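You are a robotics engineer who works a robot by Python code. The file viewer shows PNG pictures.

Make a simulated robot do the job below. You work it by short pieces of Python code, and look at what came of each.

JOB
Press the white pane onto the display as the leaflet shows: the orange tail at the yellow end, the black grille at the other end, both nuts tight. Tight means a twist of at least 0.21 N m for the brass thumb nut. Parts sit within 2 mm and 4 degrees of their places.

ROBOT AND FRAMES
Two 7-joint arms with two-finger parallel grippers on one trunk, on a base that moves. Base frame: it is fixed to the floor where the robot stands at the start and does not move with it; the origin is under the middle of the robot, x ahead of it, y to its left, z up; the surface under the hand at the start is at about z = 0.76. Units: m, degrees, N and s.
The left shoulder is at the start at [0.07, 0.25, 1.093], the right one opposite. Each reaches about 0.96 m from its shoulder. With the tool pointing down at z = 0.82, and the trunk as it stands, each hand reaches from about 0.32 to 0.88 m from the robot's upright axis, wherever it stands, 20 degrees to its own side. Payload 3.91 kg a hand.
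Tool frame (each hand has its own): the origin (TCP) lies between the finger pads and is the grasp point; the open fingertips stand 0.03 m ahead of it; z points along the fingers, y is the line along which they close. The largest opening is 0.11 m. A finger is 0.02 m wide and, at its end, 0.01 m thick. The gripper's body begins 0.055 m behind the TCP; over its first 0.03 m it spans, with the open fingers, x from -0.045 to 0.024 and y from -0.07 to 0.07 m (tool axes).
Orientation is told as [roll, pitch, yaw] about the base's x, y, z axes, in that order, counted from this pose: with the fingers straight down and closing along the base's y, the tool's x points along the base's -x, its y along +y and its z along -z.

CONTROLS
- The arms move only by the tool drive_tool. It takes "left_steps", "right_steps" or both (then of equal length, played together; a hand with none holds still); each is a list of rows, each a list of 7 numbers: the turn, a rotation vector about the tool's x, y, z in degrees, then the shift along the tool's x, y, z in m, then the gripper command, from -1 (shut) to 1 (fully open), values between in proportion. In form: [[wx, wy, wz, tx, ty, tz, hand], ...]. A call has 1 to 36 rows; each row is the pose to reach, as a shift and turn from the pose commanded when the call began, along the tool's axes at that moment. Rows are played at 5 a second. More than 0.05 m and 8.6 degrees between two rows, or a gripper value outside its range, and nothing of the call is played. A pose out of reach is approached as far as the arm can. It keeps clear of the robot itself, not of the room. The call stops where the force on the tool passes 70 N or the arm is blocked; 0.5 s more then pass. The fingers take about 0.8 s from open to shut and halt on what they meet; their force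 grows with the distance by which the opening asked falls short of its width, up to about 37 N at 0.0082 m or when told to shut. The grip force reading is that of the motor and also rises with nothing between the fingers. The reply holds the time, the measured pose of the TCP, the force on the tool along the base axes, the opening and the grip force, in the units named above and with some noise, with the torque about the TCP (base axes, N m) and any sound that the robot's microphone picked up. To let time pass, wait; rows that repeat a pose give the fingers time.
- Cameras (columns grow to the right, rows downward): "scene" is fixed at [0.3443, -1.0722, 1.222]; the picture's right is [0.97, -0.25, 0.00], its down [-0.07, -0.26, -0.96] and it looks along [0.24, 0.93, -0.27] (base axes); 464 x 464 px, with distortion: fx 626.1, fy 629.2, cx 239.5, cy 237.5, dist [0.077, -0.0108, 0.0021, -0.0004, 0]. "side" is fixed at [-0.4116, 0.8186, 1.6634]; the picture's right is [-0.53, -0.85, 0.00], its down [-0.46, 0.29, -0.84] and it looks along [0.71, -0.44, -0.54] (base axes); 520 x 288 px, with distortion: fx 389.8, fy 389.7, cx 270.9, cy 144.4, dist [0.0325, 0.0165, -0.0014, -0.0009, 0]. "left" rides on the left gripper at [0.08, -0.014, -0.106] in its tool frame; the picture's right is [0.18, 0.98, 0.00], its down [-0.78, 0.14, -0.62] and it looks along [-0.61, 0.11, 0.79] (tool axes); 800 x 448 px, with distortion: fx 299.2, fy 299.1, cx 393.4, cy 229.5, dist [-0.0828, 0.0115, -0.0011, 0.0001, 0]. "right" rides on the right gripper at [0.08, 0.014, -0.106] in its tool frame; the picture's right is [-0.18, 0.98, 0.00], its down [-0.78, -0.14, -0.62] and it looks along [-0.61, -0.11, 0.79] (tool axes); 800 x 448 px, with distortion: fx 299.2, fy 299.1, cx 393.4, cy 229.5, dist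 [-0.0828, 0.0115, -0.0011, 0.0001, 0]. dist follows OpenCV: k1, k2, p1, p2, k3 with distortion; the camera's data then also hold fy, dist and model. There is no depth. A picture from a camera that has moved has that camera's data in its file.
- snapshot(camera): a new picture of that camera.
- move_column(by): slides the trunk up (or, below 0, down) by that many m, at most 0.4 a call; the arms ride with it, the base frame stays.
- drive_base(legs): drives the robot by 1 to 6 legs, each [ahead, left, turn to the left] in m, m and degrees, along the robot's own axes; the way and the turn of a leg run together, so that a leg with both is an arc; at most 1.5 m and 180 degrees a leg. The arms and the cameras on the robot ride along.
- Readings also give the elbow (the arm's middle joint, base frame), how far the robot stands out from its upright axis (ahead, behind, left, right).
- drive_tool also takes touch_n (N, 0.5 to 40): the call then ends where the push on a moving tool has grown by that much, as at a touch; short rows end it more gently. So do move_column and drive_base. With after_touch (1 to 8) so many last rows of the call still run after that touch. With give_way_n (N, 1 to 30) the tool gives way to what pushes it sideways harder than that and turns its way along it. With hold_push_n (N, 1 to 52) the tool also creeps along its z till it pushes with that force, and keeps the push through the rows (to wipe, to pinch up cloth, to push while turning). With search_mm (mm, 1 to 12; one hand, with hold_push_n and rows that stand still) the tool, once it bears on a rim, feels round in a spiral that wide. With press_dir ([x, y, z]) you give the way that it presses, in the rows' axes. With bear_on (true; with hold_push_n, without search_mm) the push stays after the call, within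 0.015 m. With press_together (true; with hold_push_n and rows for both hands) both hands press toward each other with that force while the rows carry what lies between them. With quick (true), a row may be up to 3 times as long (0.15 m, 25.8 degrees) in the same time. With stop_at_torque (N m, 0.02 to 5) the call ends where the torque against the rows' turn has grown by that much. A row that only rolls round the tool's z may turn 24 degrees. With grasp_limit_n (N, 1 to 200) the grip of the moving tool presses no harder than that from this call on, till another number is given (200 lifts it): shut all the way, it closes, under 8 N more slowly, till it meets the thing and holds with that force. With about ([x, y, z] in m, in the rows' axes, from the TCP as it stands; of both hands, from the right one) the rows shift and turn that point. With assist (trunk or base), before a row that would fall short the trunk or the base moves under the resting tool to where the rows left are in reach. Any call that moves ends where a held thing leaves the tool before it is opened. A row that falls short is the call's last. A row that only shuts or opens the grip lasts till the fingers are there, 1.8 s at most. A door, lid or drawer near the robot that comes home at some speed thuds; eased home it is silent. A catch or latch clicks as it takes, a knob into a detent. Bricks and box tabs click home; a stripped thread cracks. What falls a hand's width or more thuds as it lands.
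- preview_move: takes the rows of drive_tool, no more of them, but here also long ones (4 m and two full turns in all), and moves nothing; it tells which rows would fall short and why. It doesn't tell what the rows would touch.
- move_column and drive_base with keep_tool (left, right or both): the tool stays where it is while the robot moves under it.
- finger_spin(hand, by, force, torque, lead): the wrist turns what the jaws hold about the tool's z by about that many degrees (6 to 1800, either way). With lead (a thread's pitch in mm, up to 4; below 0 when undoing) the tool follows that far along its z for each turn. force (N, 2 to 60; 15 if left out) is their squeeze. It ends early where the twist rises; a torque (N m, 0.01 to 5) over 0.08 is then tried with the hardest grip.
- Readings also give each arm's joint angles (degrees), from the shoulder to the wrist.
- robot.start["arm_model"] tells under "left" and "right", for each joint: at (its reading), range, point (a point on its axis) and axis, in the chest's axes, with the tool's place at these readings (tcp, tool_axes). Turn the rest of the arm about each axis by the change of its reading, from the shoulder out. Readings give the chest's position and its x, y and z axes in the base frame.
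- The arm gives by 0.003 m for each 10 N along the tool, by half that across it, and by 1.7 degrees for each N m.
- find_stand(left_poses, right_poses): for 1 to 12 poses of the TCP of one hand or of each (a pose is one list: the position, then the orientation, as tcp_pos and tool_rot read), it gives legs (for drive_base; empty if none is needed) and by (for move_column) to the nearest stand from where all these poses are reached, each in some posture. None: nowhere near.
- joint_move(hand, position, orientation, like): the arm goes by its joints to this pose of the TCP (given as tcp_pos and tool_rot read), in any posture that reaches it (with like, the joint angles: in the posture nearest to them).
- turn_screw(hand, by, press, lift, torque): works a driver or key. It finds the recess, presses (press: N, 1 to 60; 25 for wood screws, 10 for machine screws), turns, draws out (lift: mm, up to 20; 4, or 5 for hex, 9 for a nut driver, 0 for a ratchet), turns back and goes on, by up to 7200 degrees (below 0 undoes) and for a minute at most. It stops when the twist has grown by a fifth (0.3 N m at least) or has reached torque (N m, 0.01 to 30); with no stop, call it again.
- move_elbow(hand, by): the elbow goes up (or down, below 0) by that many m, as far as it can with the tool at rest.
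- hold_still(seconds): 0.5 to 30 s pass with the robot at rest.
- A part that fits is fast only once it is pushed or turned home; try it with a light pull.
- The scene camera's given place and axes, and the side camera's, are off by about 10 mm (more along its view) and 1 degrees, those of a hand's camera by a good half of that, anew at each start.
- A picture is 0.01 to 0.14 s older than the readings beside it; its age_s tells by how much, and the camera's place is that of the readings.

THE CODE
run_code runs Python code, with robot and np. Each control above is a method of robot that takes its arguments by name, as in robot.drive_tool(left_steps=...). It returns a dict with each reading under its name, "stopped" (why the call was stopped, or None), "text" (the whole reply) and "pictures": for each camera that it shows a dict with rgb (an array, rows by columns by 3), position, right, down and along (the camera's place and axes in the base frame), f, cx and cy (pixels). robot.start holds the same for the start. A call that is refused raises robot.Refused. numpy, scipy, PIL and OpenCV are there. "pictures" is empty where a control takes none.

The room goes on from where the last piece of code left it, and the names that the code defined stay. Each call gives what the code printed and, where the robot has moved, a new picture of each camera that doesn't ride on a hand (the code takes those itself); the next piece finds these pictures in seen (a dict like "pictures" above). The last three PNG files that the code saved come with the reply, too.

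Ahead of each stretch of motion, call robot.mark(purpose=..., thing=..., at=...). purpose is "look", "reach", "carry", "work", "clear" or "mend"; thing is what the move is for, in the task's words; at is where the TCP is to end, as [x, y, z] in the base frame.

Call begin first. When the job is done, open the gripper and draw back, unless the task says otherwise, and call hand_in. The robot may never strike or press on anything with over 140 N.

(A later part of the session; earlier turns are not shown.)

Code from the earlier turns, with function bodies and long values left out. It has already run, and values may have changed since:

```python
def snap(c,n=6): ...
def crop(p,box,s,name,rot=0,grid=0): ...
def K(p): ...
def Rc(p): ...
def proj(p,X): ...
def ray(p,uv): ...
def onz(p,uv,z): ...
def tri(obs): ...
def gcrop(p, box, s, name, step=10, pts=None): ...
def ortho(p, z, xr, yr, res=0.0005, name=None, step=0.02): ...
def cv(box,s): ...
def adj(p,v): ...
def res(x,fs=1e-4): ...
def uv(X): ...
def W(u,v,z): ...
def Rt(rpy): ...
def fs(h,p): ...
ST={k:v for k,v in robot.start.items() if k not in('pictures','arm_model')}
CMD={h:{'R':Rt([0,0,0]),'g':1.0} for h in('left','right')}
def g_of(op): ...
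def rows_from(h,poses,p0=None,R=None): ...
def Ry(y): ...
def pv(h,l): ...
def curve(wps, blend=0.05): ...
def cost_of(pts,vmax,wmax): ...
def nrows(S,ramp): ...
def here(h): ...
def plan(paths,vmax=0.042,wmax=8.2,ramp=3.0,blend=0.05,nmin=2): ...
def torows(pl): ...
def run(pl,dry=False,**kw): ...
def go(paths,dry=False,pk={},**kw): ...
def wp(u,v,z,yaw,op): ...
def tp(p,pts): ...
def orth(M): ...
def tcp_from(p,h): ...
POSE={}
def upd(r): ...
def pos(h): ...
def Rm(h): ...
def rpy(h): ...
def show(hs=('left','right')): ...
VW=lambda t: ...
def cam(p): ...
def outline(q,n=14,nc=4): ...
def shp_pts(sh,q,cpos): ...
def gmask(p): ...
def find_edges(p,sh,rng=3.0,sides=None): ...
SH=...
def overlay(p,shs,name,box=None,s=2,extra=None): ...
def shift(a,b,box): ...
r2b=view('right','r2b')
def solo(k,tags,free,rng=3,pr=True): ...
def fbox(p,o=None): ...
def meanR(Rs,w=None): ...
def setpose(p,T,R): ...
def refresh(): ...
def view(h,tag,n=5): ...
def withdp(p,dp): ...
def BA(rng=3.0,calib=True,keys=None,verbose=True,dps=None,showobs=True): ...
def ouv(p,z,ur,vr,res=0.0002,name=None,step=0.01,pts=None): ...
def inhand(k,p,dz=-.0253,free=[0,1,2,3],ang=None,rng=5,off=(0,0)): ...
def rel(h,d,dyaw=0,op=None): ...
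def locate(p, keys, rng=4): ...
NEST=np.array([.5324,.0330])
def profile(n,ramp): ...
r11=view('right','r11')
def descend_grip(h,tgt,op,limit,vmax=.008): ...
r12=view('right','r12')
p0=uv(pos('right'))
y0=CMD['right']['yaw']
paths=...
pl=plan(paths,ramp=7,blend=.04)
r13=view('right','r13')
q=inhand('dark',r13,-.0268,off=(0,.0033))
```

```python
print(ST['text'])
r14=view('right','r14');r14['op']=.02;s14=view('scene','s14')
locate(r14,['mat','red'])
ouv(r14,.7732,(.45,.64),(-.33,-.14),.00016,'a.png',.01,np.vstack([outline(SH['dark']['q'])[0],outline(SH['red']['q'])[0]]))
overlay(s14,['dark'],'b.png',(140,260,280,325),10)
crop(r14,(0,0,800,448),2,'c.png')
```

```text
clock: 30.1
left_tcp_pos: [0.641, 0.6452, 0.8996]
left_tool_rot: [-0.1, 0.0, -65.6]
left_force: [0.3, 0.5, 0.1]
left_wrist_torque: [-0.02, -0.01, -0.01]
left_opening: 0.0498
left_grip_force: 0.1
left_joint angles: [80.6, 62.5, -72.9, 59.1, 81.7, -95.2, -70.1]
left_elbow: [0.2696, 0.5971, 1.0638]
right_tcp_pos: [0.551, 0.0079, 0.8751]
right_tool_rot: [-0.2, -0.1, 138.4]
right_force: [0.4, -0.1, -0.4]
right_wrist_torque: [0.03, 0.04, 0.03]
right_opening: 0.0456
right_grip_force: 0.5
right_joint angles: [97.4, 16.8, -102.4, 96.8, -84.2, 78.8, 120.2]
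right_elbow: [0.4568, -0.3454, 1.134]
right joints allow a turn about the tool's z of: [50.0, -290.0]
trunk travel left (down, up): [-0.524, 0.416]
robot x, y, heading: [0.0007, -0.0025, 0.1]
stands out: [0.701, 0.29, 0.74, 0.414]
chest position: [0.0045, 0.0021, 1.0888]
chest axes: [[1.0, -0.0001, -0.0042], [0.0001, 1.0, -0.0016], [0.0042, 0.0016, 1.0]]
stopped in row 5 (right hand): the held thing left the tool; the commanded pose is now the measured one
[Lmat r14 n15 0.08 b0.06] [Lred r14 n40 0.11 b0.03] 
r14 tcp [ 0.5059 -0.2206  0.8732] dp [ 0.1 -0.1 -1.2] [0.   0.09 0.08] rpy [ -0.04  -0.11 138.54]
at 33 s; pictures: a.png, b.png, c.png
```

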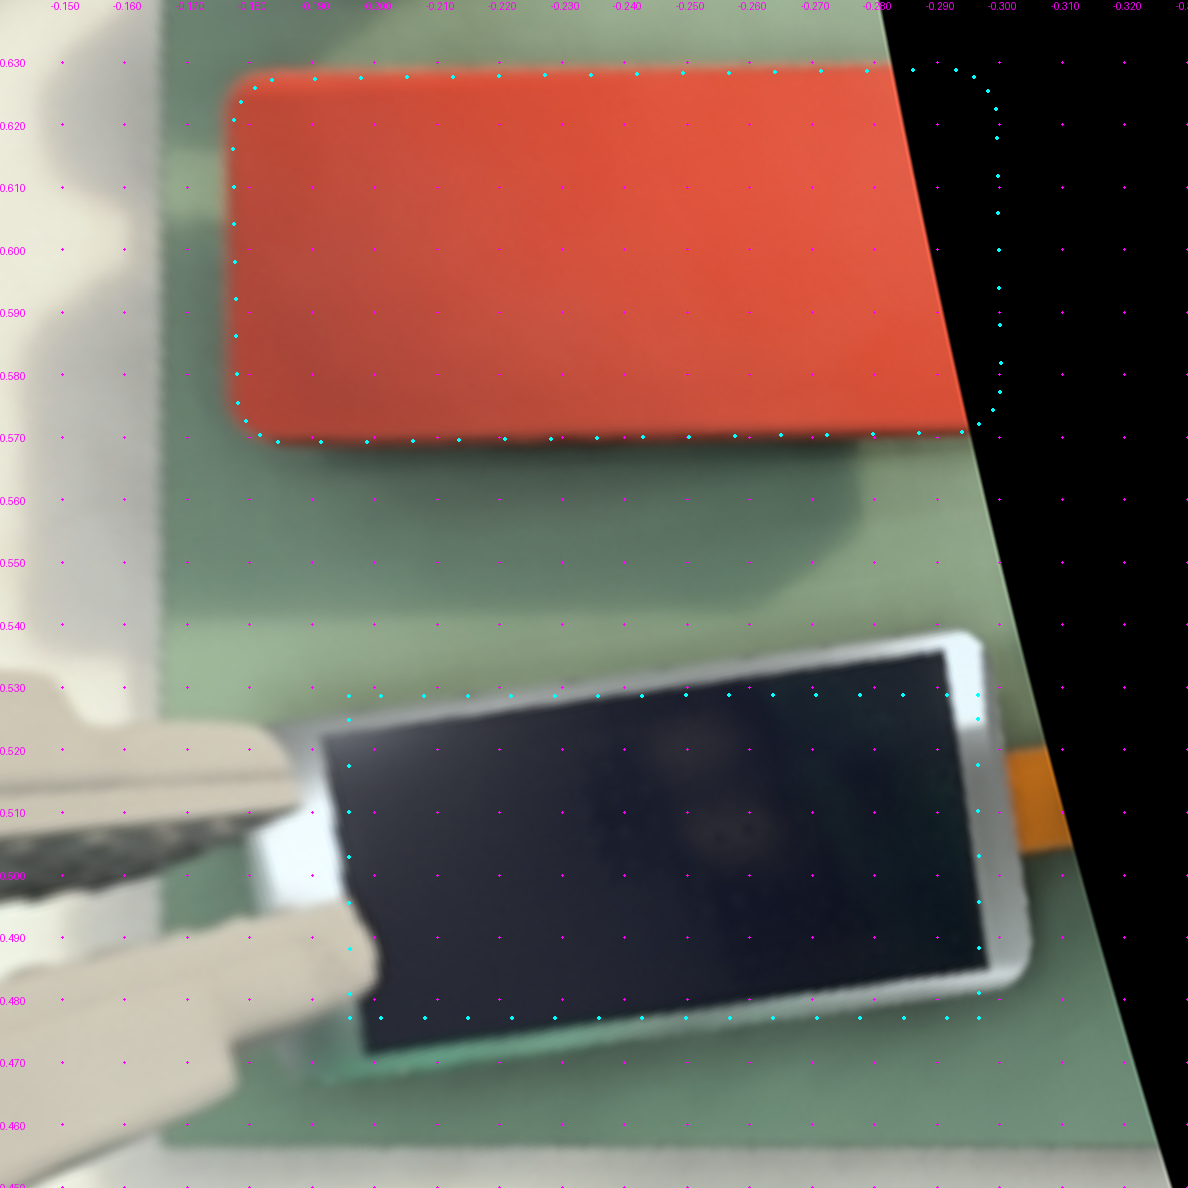

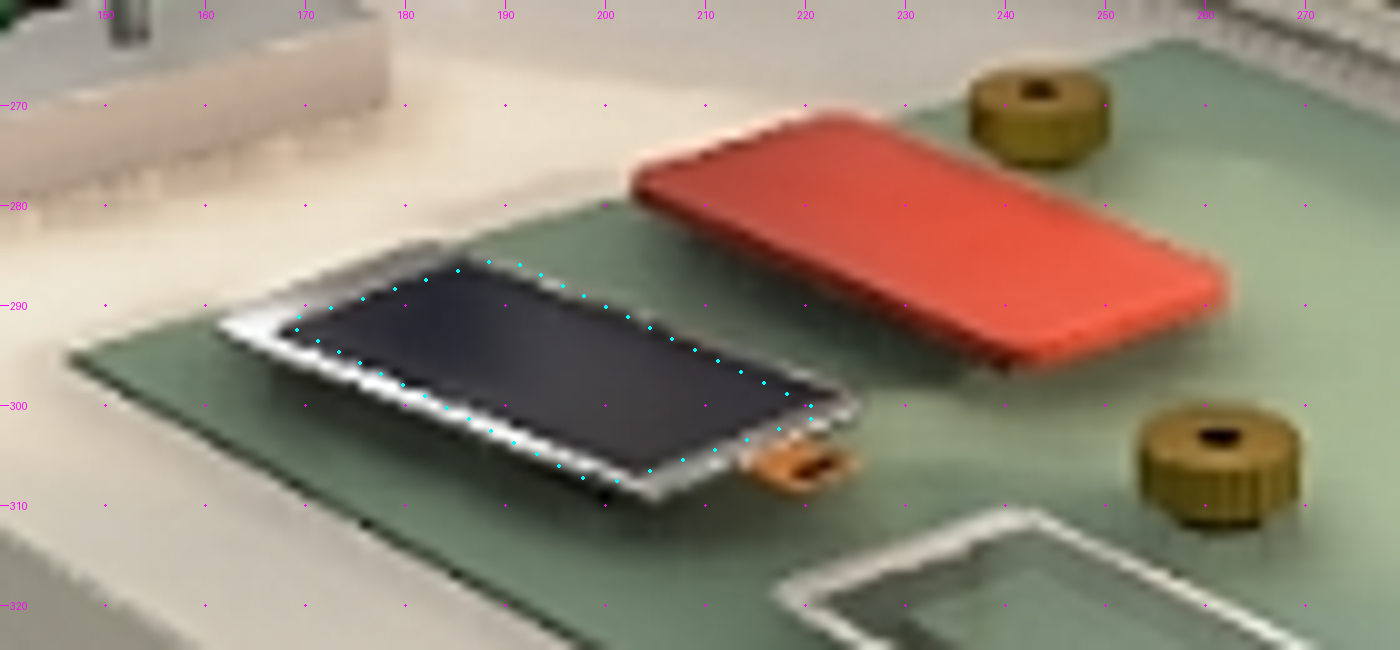

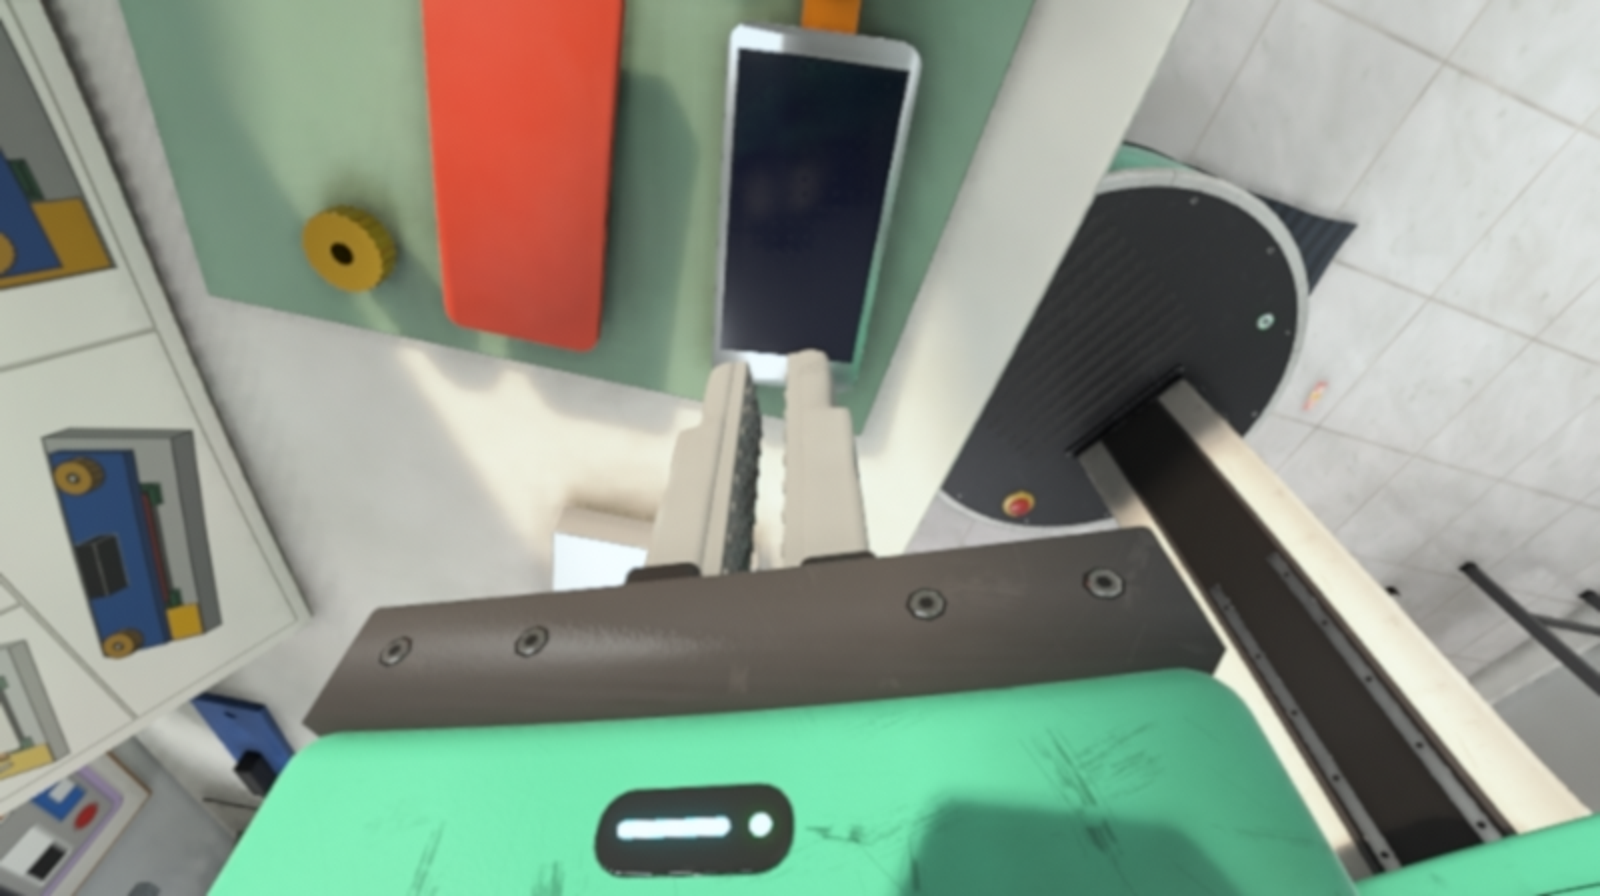

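```python
SH['dark2']=dict(SH['dark'],q=[.5035,-.2445,.7732,7.7,.0516,.1007,0,0],views=[])
r14['op']=.012;r14.pop('mask',None)
q=solo('dark2',['r14','s14'],[0,1,2,3],3);SH['dark2']['q']=list(q)
gcrop(r14,(320,165,445,295),9,'a.png',10,proj(cam(r14),tp(r14,[[x,y,z] for x in(.01,-.01) for y in(-.006,.006) for z in(.03,.025,.02,.01,0,-.01,-.02)])))
gcrop(r2b,(270,175,350,260),12,'b.png',10,proj(cam(r2b),tp(r2b,[[x,-r2b['op']/2,z] for x in(.01,-.01) for z in(.03,.025,.02,.01,0,-.01,-.02)])))
```

```text
[_ r14 n36 0.09 b-0.09] [_ s14 n42 0.08 b-0.04] 
_ [ 0.5037 -0.2448  0.7734  7.93    0.0516  0.1007  0.      0.    ] sd [0.05 0.09 0.14 0.1 ]
at 33 s; pictures: a.png, b.png
```

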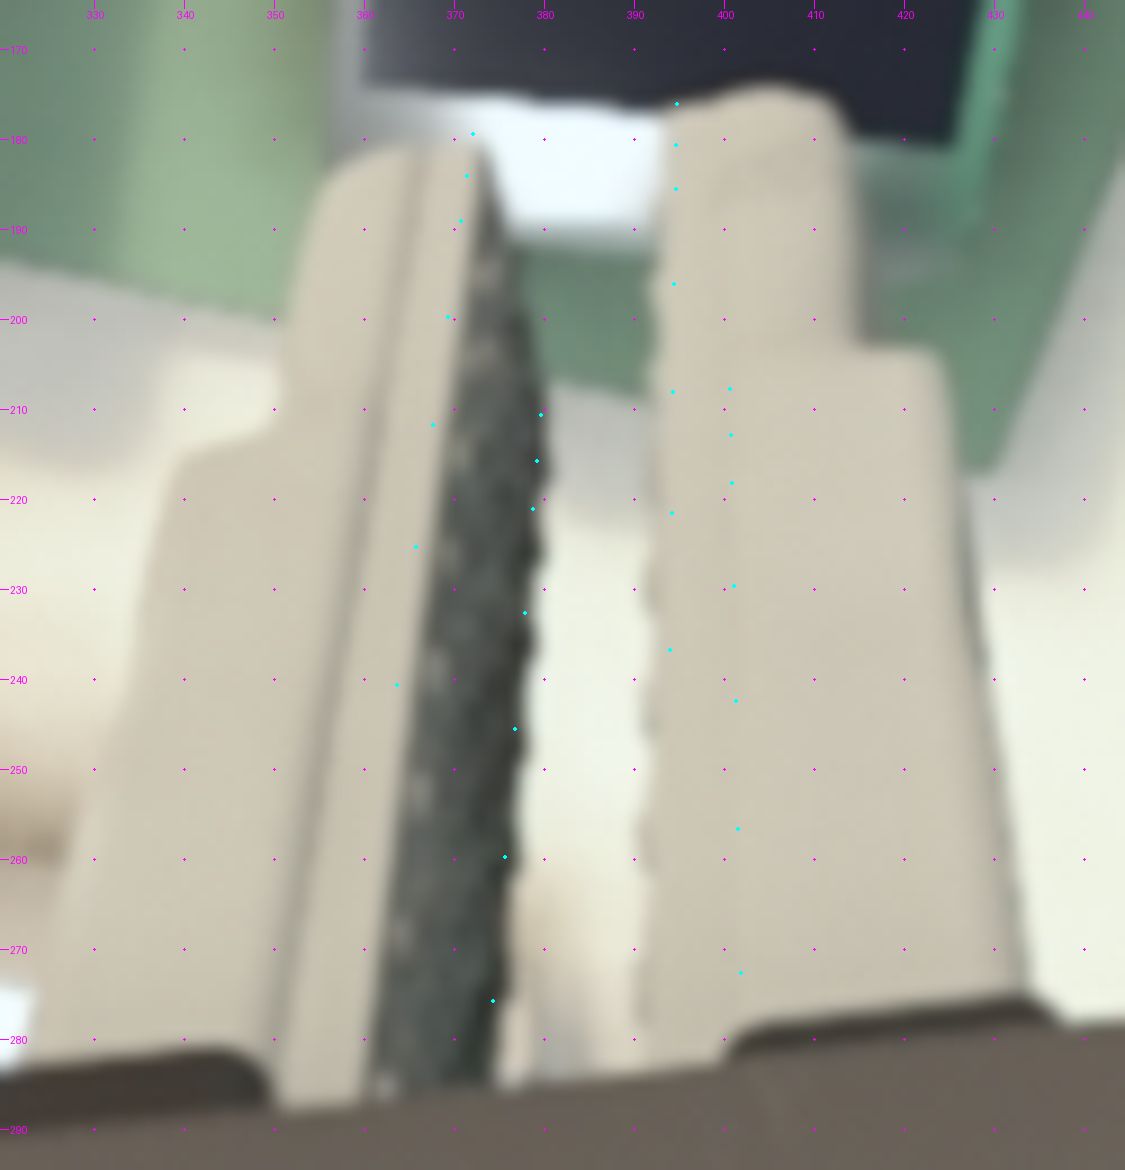

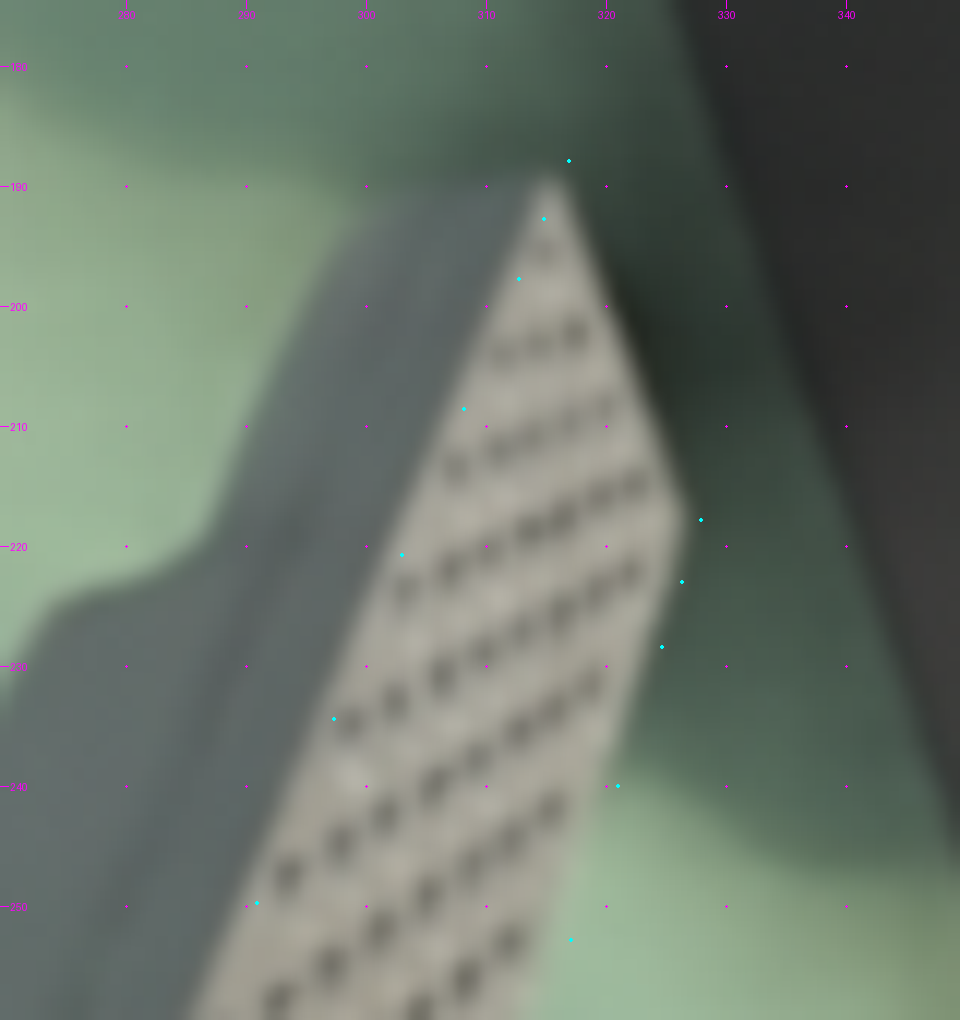

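```python
POSE['right']=(r14['T'],r14['RT']);CMD['right'].update(yaw=138.5-360,R=Ry(138.5),op=.03)
tgt=wp(.5032,-.2415,.7968,-237.77,.072)
robot.mark(purpose='mend',thing='display',at=tgt[:3])
go({'right':[wp(.5032,-.2415,.835,-237.77,.076),tgt]},pk=dict(ramp=5,vmax=.02,blend=.02))
r15=view('right','r15');locate(r15,['mat','red','n2h','dark2'])
```

```text
t 34.5 stopped: None chest [0.0046, 0.0023, 1.0888]
right uvz [ 0.5037 -0.2407  0.7969] rot [ -0.04  -0.29 122.08] F [-0.2, -0.1, -0.4] T [0.02, 0.0, 0.01] op 0.0738 gf 0.1 q [91.5, 18.1, -106.7, 95.7, -90.2, 73.3, 135.2]
[Lmat r15 n8 0.14 b0.15] [Lred r15 n32 0.13 b0.09] [Ln2h r15 n12 0.17 b0.09] [Ldark2 r15 n39 0.08 b0.16] 
r15 tcp [ 0.5035 -0.2408  0.7969] dp [-0.3 -0.1  0. ] [-0.    0.02  0.05] rpy [ -0.01  -0.29 122.13]
at 35 s; pictures: scene, side
```

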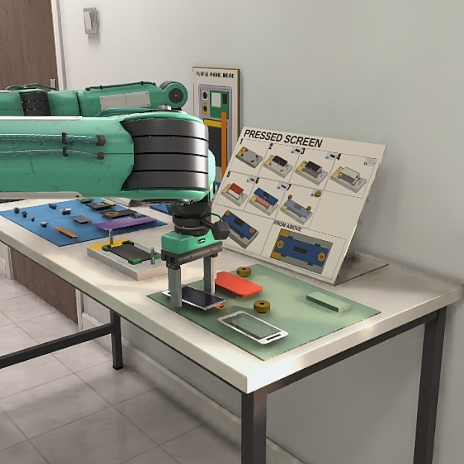

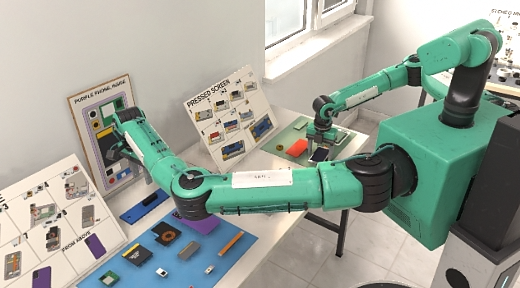

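```python
run({'right':np.array([rel('right',[0,0,0],0,0)])},grasp_limit_n=14)
r16=view('right','r16');locate(r16,['mat','red','n2h'])
q=inhand('dark',r16,-.0236,ang=7.9,off=(.0004,-.004))
robot.mark(purpose='carry',thing='display',at=list(W(*NEST,.812)))
run({'right':np.array([rel('right',[0,0,z]) for z in(.0015,.005,.008)])})
r17=view('right','r17');locate(r17,['mat','red','n2h'])
q=inhand('dark',r17,-.0236,ang=7.9,off=(.0004,-.004))
print(shift(r16,r17,(335,30,375,60)))
overlay(r17,['red'],'a.png',(100,0,600,300),3,outline(q)[0])
```

```text
t 36.4 stopped: None chest [0.0045, 0.0023, 1.0888]
right uvz [ 0.5038 -0.2408  0.7966] rot [ -0.12  -0.2  122.07] F [0.0, -1.0, 0.8] T [-0.02, -0.01, 0.01] op 0.0575 gf 11.4 q [91.5, 18.1, -106.7, 95.7, -90.4, 73.3, 135.3]
  >> left_mean force: [-0.01, -0.09, -0.09]
  >> right_mean force: [0.04, 0.0, 0.1]
[Lmat r16 n10 0.07 b0.13] [Lred r16 n34 0.06 b0.08] [Ln2h r16 n12 0.15 b0.09] 
r16 tcp [ 0.5035 -0.2407  0.7965] dp [-0.2  0.  -0.1] [-0.01  0.05  0.03] rpy [ -0.07  -0.21 122.09]
[_ r16 n30 0.12 b0.00] 
_ [ 0.5042 -0.2453  0.7742  7.6285  0.0516  0.1007  0.      0.    ] sd [0.06 0.17 0.4  0.08]
in hand [  0.69  -4.6  -22.29] ang 7.63
t 37.7 stopped: None chest [0.0046, 0.0023, 1.0888]
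right uvz [ 0.5012 -0.2413  0.8048] rot [  0.    -0.43 122.2 ] F [0.3, 0.5, -0.1] T [0.02, 0.01, 0.0] op 0.0575 gf 11.4 q [92.1, 18.5, -106.2, 96.2, -89.7, 73.9, 135.3]
[Lmat r17 n12 0.13 b0.11] [Lred r17 n35 0.12 b0.11] [Ln2h r17 n12 0.08 b0.05] 
r17 tcp [ 0.5018 -0.2409  0.8047] dp [ 0.6  0.3 -0.1] [-0.02  0.04 -0.01] rpy [  0.05  -0.42 122.19]
[_ r17 n30 0.19 b-0.03] 
_ [ 0.5024 -0.2455  0.7826  7.7043  0.0516  0.1007  0.      0.    ] sd [0.06 0.17 0.4  0.08]
in hand [  0.62  -4.61 -22.1 ] ang 7.7
(0.999, array([-0.0086, -0.0105], dtype=float32))
at 38 s; pictures: scene, side, a.png
```

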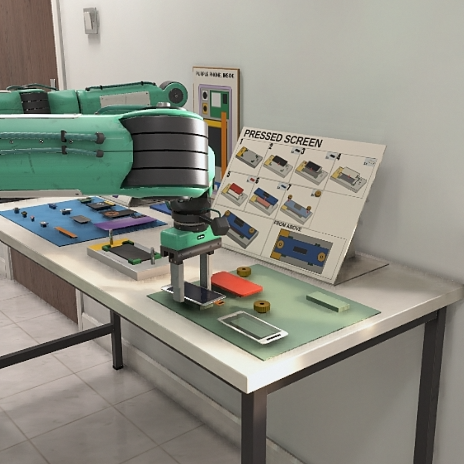

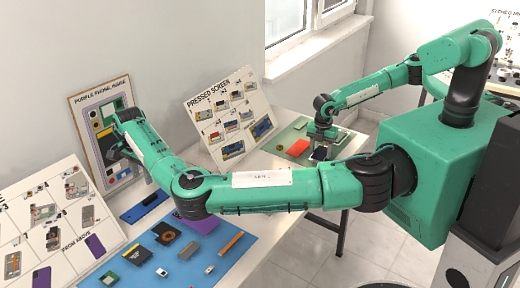

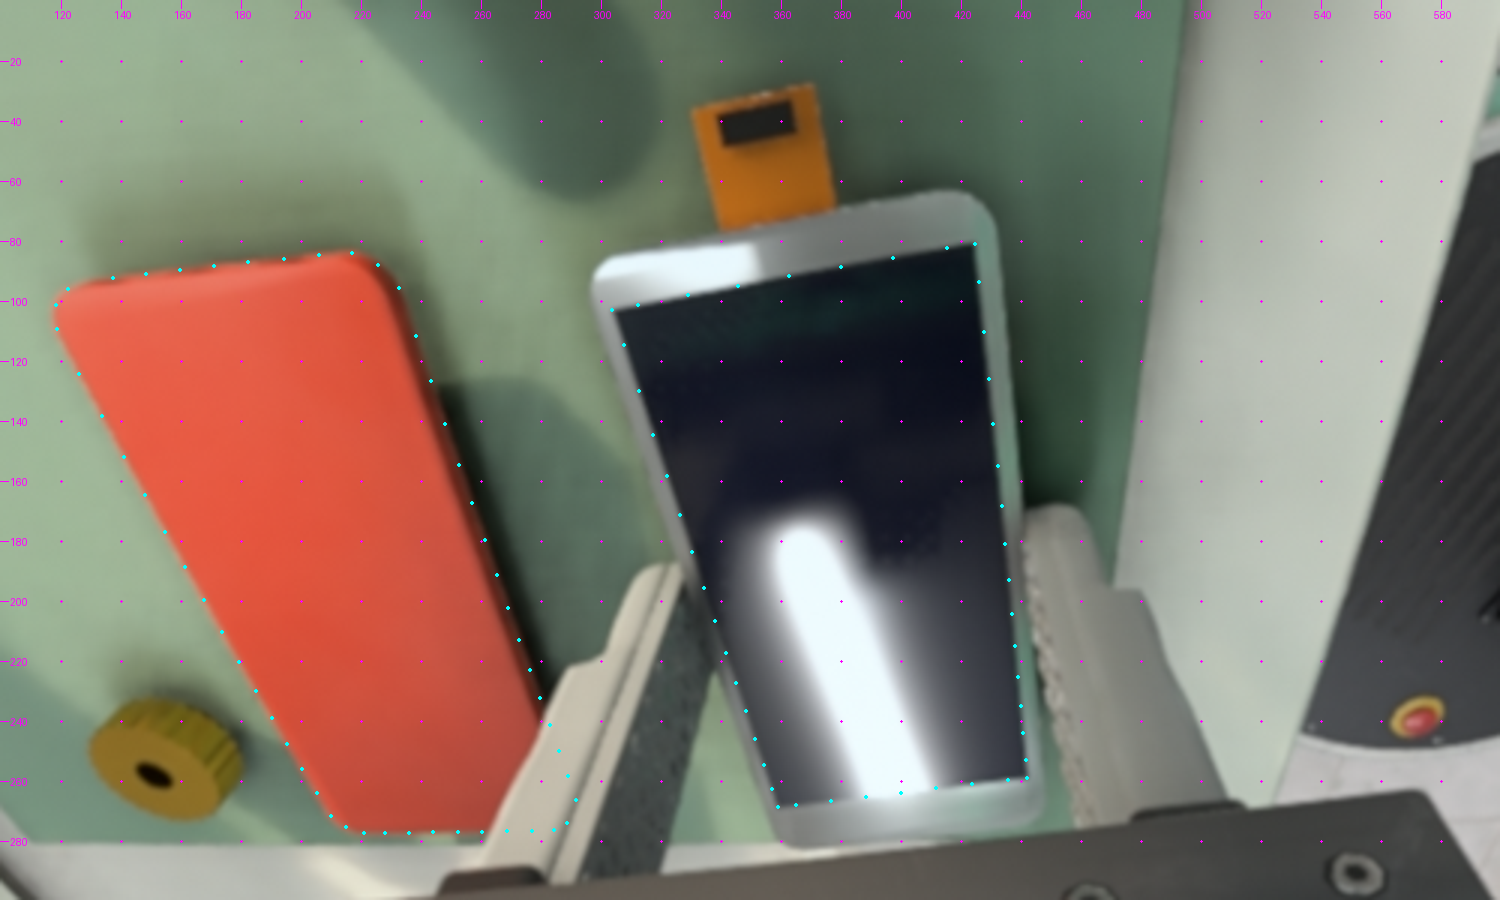

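```python
CMD['right']['R']=Rt([0,-.25,CMD['right']['yaw']])
p0=uv(pos('right'));y0=CMD['right']['yaw'];N2=NEST+[0,-.0012]
paths={'right':[wp(p0[0],p0[1],.825,y0+8,0),wp(p0[0]+.004,p0[1]+.035,.868,y0+45,0),wp(*N2,.872,-68,0),wp(*N2,.845,-65.72,0),wp(*N2,.8195,-65.72,0)]}
run(plan(paths,ramp=7,blend=.03,vmax=.03))
r18=view('right','r18');locate(r18,['yel'])
q=inhand('dark',r18,-.0223,off=(0,.0046))
overlay(r18,['yel'],'a.png',(200,0,600,300),3.6,outline(q)[0])
```

```text
t 43.5 stopped: None chest [0.0046, 0.0041, 1.0891]
right uvz [0.534  0.0316 0.8185] rot [  0.06  -0.07 -66.02] F [1.3, 0.4, 0.7] T [0.02, -0.01, -0.03] op 0.0575 gf 11.2 q [88.4, -16.4, -100.3, 73.4, -89.1, 80.0, -24.0]
[Lyel r18 n19 0.03 b0.03] 
r18 tcp [0.5338 0.0325 0.8185] dp [-0.2  0.9  0.1] [ 0.02  0.01 -0.02] rpy [  0.05  -0.05 -66.03]
[_ r18 n33 0.08 b0.01] 
_ [ 0.5338  0.0372  0.7959 -0.4273  0.0516  0.1007  0.      0.    ] sd [0.07 0.16 0.36 0.08]
in hand [  0.     4.62 -22.59] ang -0.43
at 44 s; pictures: scene, side, a.png
```

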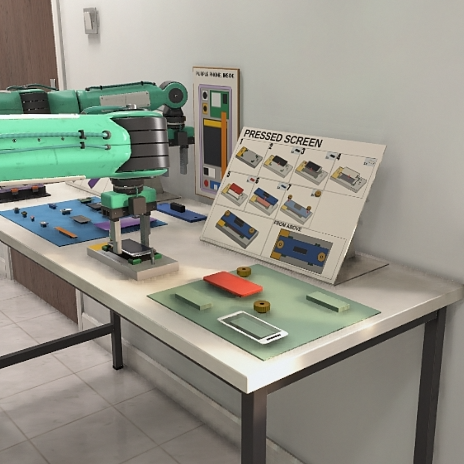

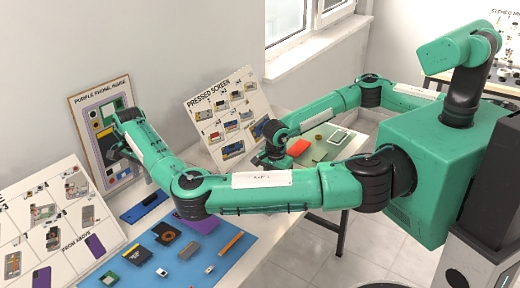

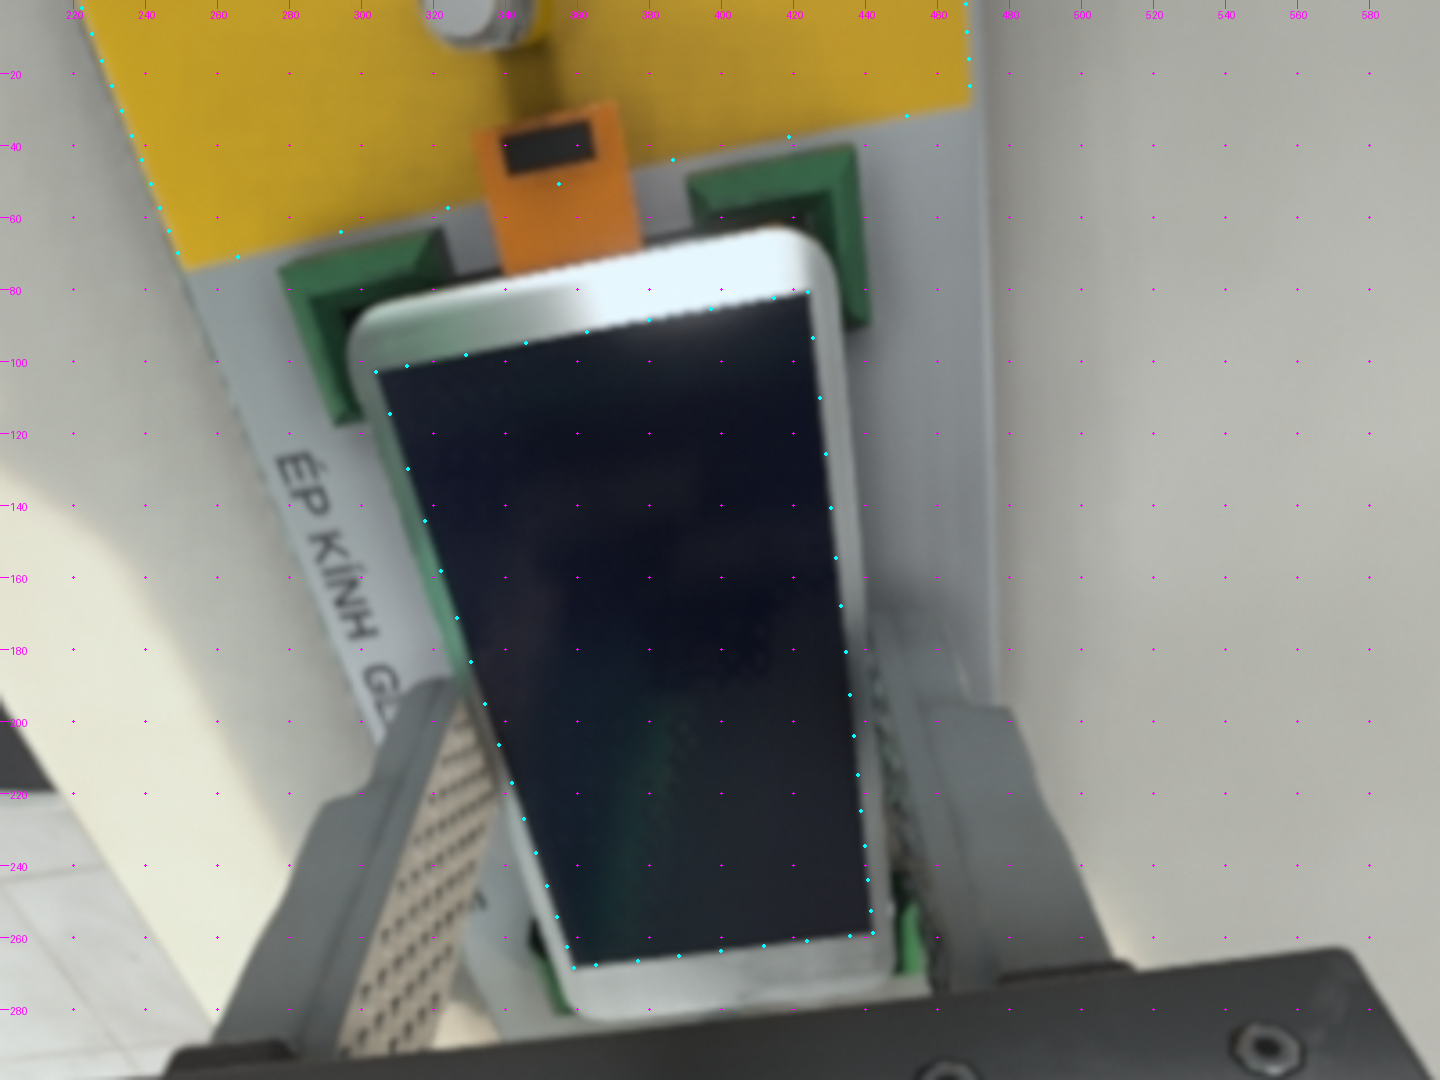

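```python
a=np.array([rel('right',[-.0021*f,-.0010*f,-z],.48*f) for f,z in[(.6,.001),(1,.0022),(1,.003)]])
run({'right':a})
r19=view('right','r19');locate(r19,['yel'])
q=inhand('dark',r19,-.0225,off=(0,.0046));print('err',(q[:2]-[0,.0033]-NEST)*1000)
```

```text
t 44.5 stopped: None chest [0.0046, 0.0041, 1.0891]
right uvz [0.5314 0.0315 0.816 ] rot [  0.13  -0.08 -65.54] F [-0.2, -0.1, 0.0] T [-0.03, 0.02, -0.02] op 0.0575 gf 10.9 q [88.2, -16.2, -100.5, 74.0, -89.2, 79.8, -24.1]
[Lyel r19 n19 0.04 b0.06] 
r19 tcp [0.531  0.0322 0.8159] dp [-0.4  0.7 -0.1] [ 0.01  0.01 -0.  ] rpy [  0.13  -0.07 -65.54]
[_ r19 n33 0.08 b0.02] 
_ [0.531  0.0368 0.7933 0.0536 0.0516 0.1007 0.     0.    ] sd [0.07 0.16 0.36 0.08]
in hand [ -0.     4.61 -22.57] ang 0.05
err [-1.3516  0.4937]
at 44 s; pictures: scene, side
```

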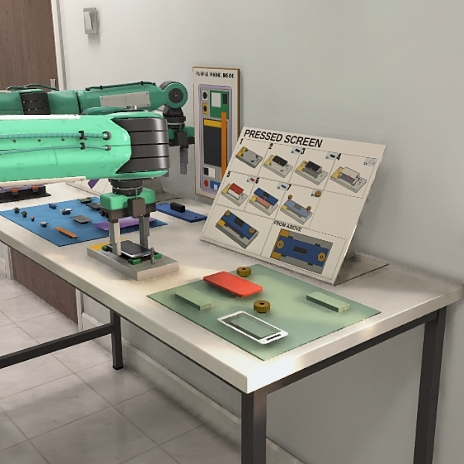

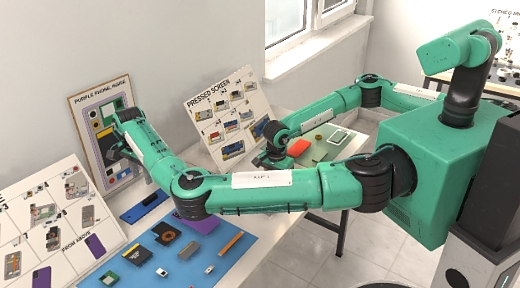

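```python
a=np.array([rel('right',[.0009*f,-.0005*f,-z]) for f,z in[(1,.001),(1,.002)]])
run({'right':a})
r20=view('right','r20');locate(r20,['yel'])
q=inhand('dark',r20,-.0225,off=(0,.0046));print('err',(q[:2]-[0,.0033]-NEST)*1000)
```

```text
t 45.3 stopped: None chest [0.0046, 0.0041, 1.0891]
right uvz [0.5321 0.0314 0.8139] rot [  0.1   -0.12 -65.53] F [1.0, -0.5, -0.4] T [-0.01, 0.03, -0.02] op 0.0575 gf 10.7 q [88.0, -16.2, -100.7, 73.7, -89.3, 79.7, -24.4]
[Lyel r20 n19 0.02 b0.02] 
r20 tcp [0.5321 0.0313 0.8138] dp [-0.1 -0.1 -0.1] [-0.01 -0.   -0.01] rpy [  0.1   -0.12 -65.54]
[_ r20 n33 0.03 b-0.01] 
_ [0.5321 0.0359 0.7914 0.0713 0.0516 0.1007 0.     0.    ] sd [0.07 0.16 0.36 0.08]
in hand [  0.02   4.64 -22.46] ang 0.07
err [-0.3025 -0.3656]
at 45 s; pictures: scene, side
```

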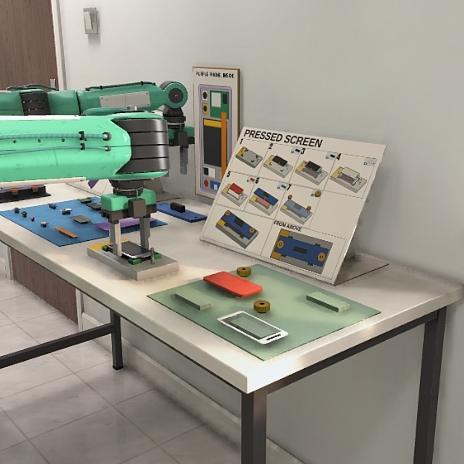

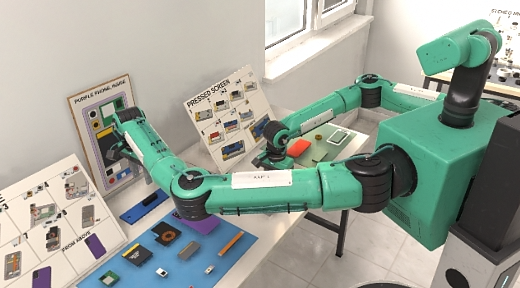

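```python
a=np.array([rel('right',[0,.0002,-z]) for z in[.001,.0022,.0034,.0046,.0056]])
run({'right':a},touch_n=3)
r21=view('right','r21');locate(r21,['yel'])
q=inhand('dark',r21,-.0225,off=(0,.0046));print('err',(q[:2]-[0,.0033]-NEST)*1000)
overlay(r21,['yel'],'a.png',(200,0,600,300),3.6,outline(q)[0])
s21=view('scene','s21');overlay(s21,[],'b.png',(80,210,190,290),12)
```

```text
t 46.7 stopped: stopped in row 5 (right hand): the force on the tool changed by as much as was asked; the commanded pose now lies on the row's line, as far along as the tool got chest [0.0046, 0.004, 1.0891]
right uvz [0.5334 0.0306 0.8129] rot [ -0.11  -0.09 -65.55] F [-0.1, 0.6, 0.9] T [-0.03, 0.0, -0.02] op 0.0575 gf 12.0 q [87.9, -16.4, -100.7, 73.3, -89.2, 79.7, -24.6]
  >> stopped in row 5 (right hand): the force on the tool changed by as much as was asked; the commanded pose now lies on the row's line, as far along as the tool got
[Lyel r21 n19 0.06 b0.10] 
r21 tcp [0.5331 0.0311 0.8126] dp [-0.3  0.6 -0.3] [-0.  0.  0.] rpy [ -0.11  -0.1  -65.55]
[_ r21 n33 0.07 b0.02] 
_ [0.533  0.0357 0.79   0.0592 0.0516 0.1007 0.     0.    ] sd [0.07 0.16 0.36 0.08]
in hand [ -0.1    4.62 -22.51] ang 0.06
err [ 0.6384 -0.5696]
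Traceback (most recent call last):
  File "code37", line 7, in <module>
    s21=view('scene','s21');overlay(s21,[],'b.png',(80,210,190,290),12)
                            ~~~~~~~^^^^^^^^^^^^^^^^^^^^^^^^^^^^^^^^^^^^
  File "code12", line 110, in overlay
    gcrop(p,box,s,name,10 if s>=5 else (20 if s>=3 else 50),np.vstack(pts))
                                                            ~~~~~~~~~^^^^^
ValueError: need at least one array to concatenate
at 47 s; pictures: scene, side, a.png
```

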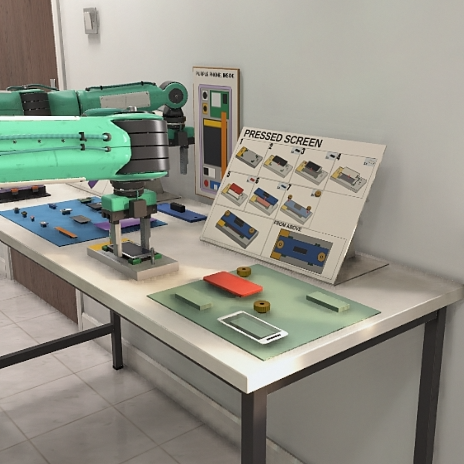

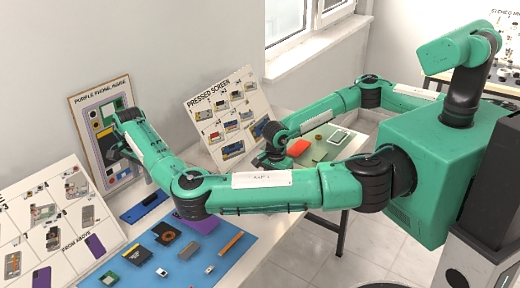

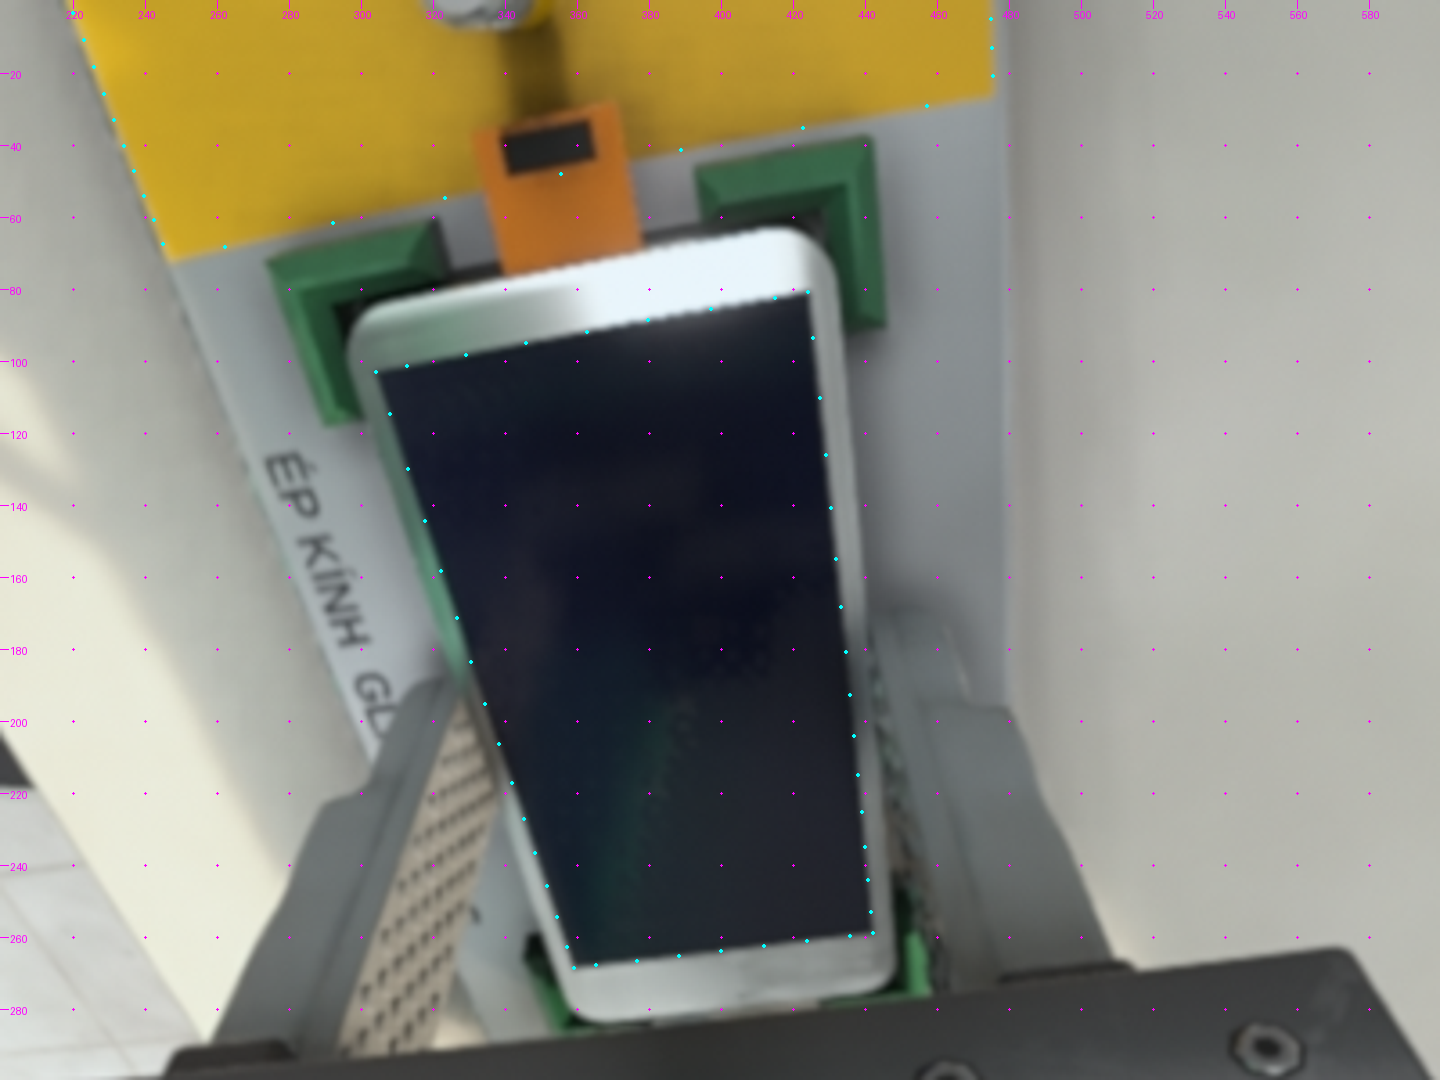

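```python
a=np.array([rel('right',[-.0006,.0004,0]),rel('right',[-.0006,.0004,-.0008]),rel('right',[-.0006,.0004,-.0008],0,.064)])
run({'right':a})
r22=view('right','r22');locate(r22,['yel'])
SH['darkJ']=dict(SH['dark'],q=[NEST[0],NEST[1]+.0033,.785,0,.0516,.1007,0,0],views=[])
s22=view('scene','s22')
q=solo('darkJ',['r22'],[0,1,2,3],4);print('err',(q[:2]-[0,.0033]-NEST)*1000)
overlay(r22,['yel'],'a.png',(200,0,600,300),3.6,outline(q)[0])
overlay(s22,['darkJ'],'b.png',(80,210,190,290),12)
```

```text
t 48.1 stopped: None chest [0.0046, 0.0041, 1.0891]
right uvz [0.5313 0.032  0.8113] rot [  0.09  -0.2  -65.57] F [0.4, -0.4, 0.0] T [0.02, 0.0, 0.01] op 0.0637 gf 0.1 q [87.9, -16.4, -100.8, 73.6, -89.4, 79.6, -24.3]
[Lyel r22 n19 0.03 b-0.04] 
r22 tcp [0.532  0.0318 0.8113] dp [ 0.7 -0.2  0.1] [-0.   -0.02 -0.  ] rpy [  0.1   -0.2  -65.57]
[_ r22 n42 0.09 b0.06] 
_ [0.5325 0.0363 0.7846 0.0474 0.0516 0.1007 0.     0.    ] sd [0.06 0.16 0.38 0.08]
err [ 0.052  -0.0453]
at 48 s; pictures: scene, side, a.png, b.png
```

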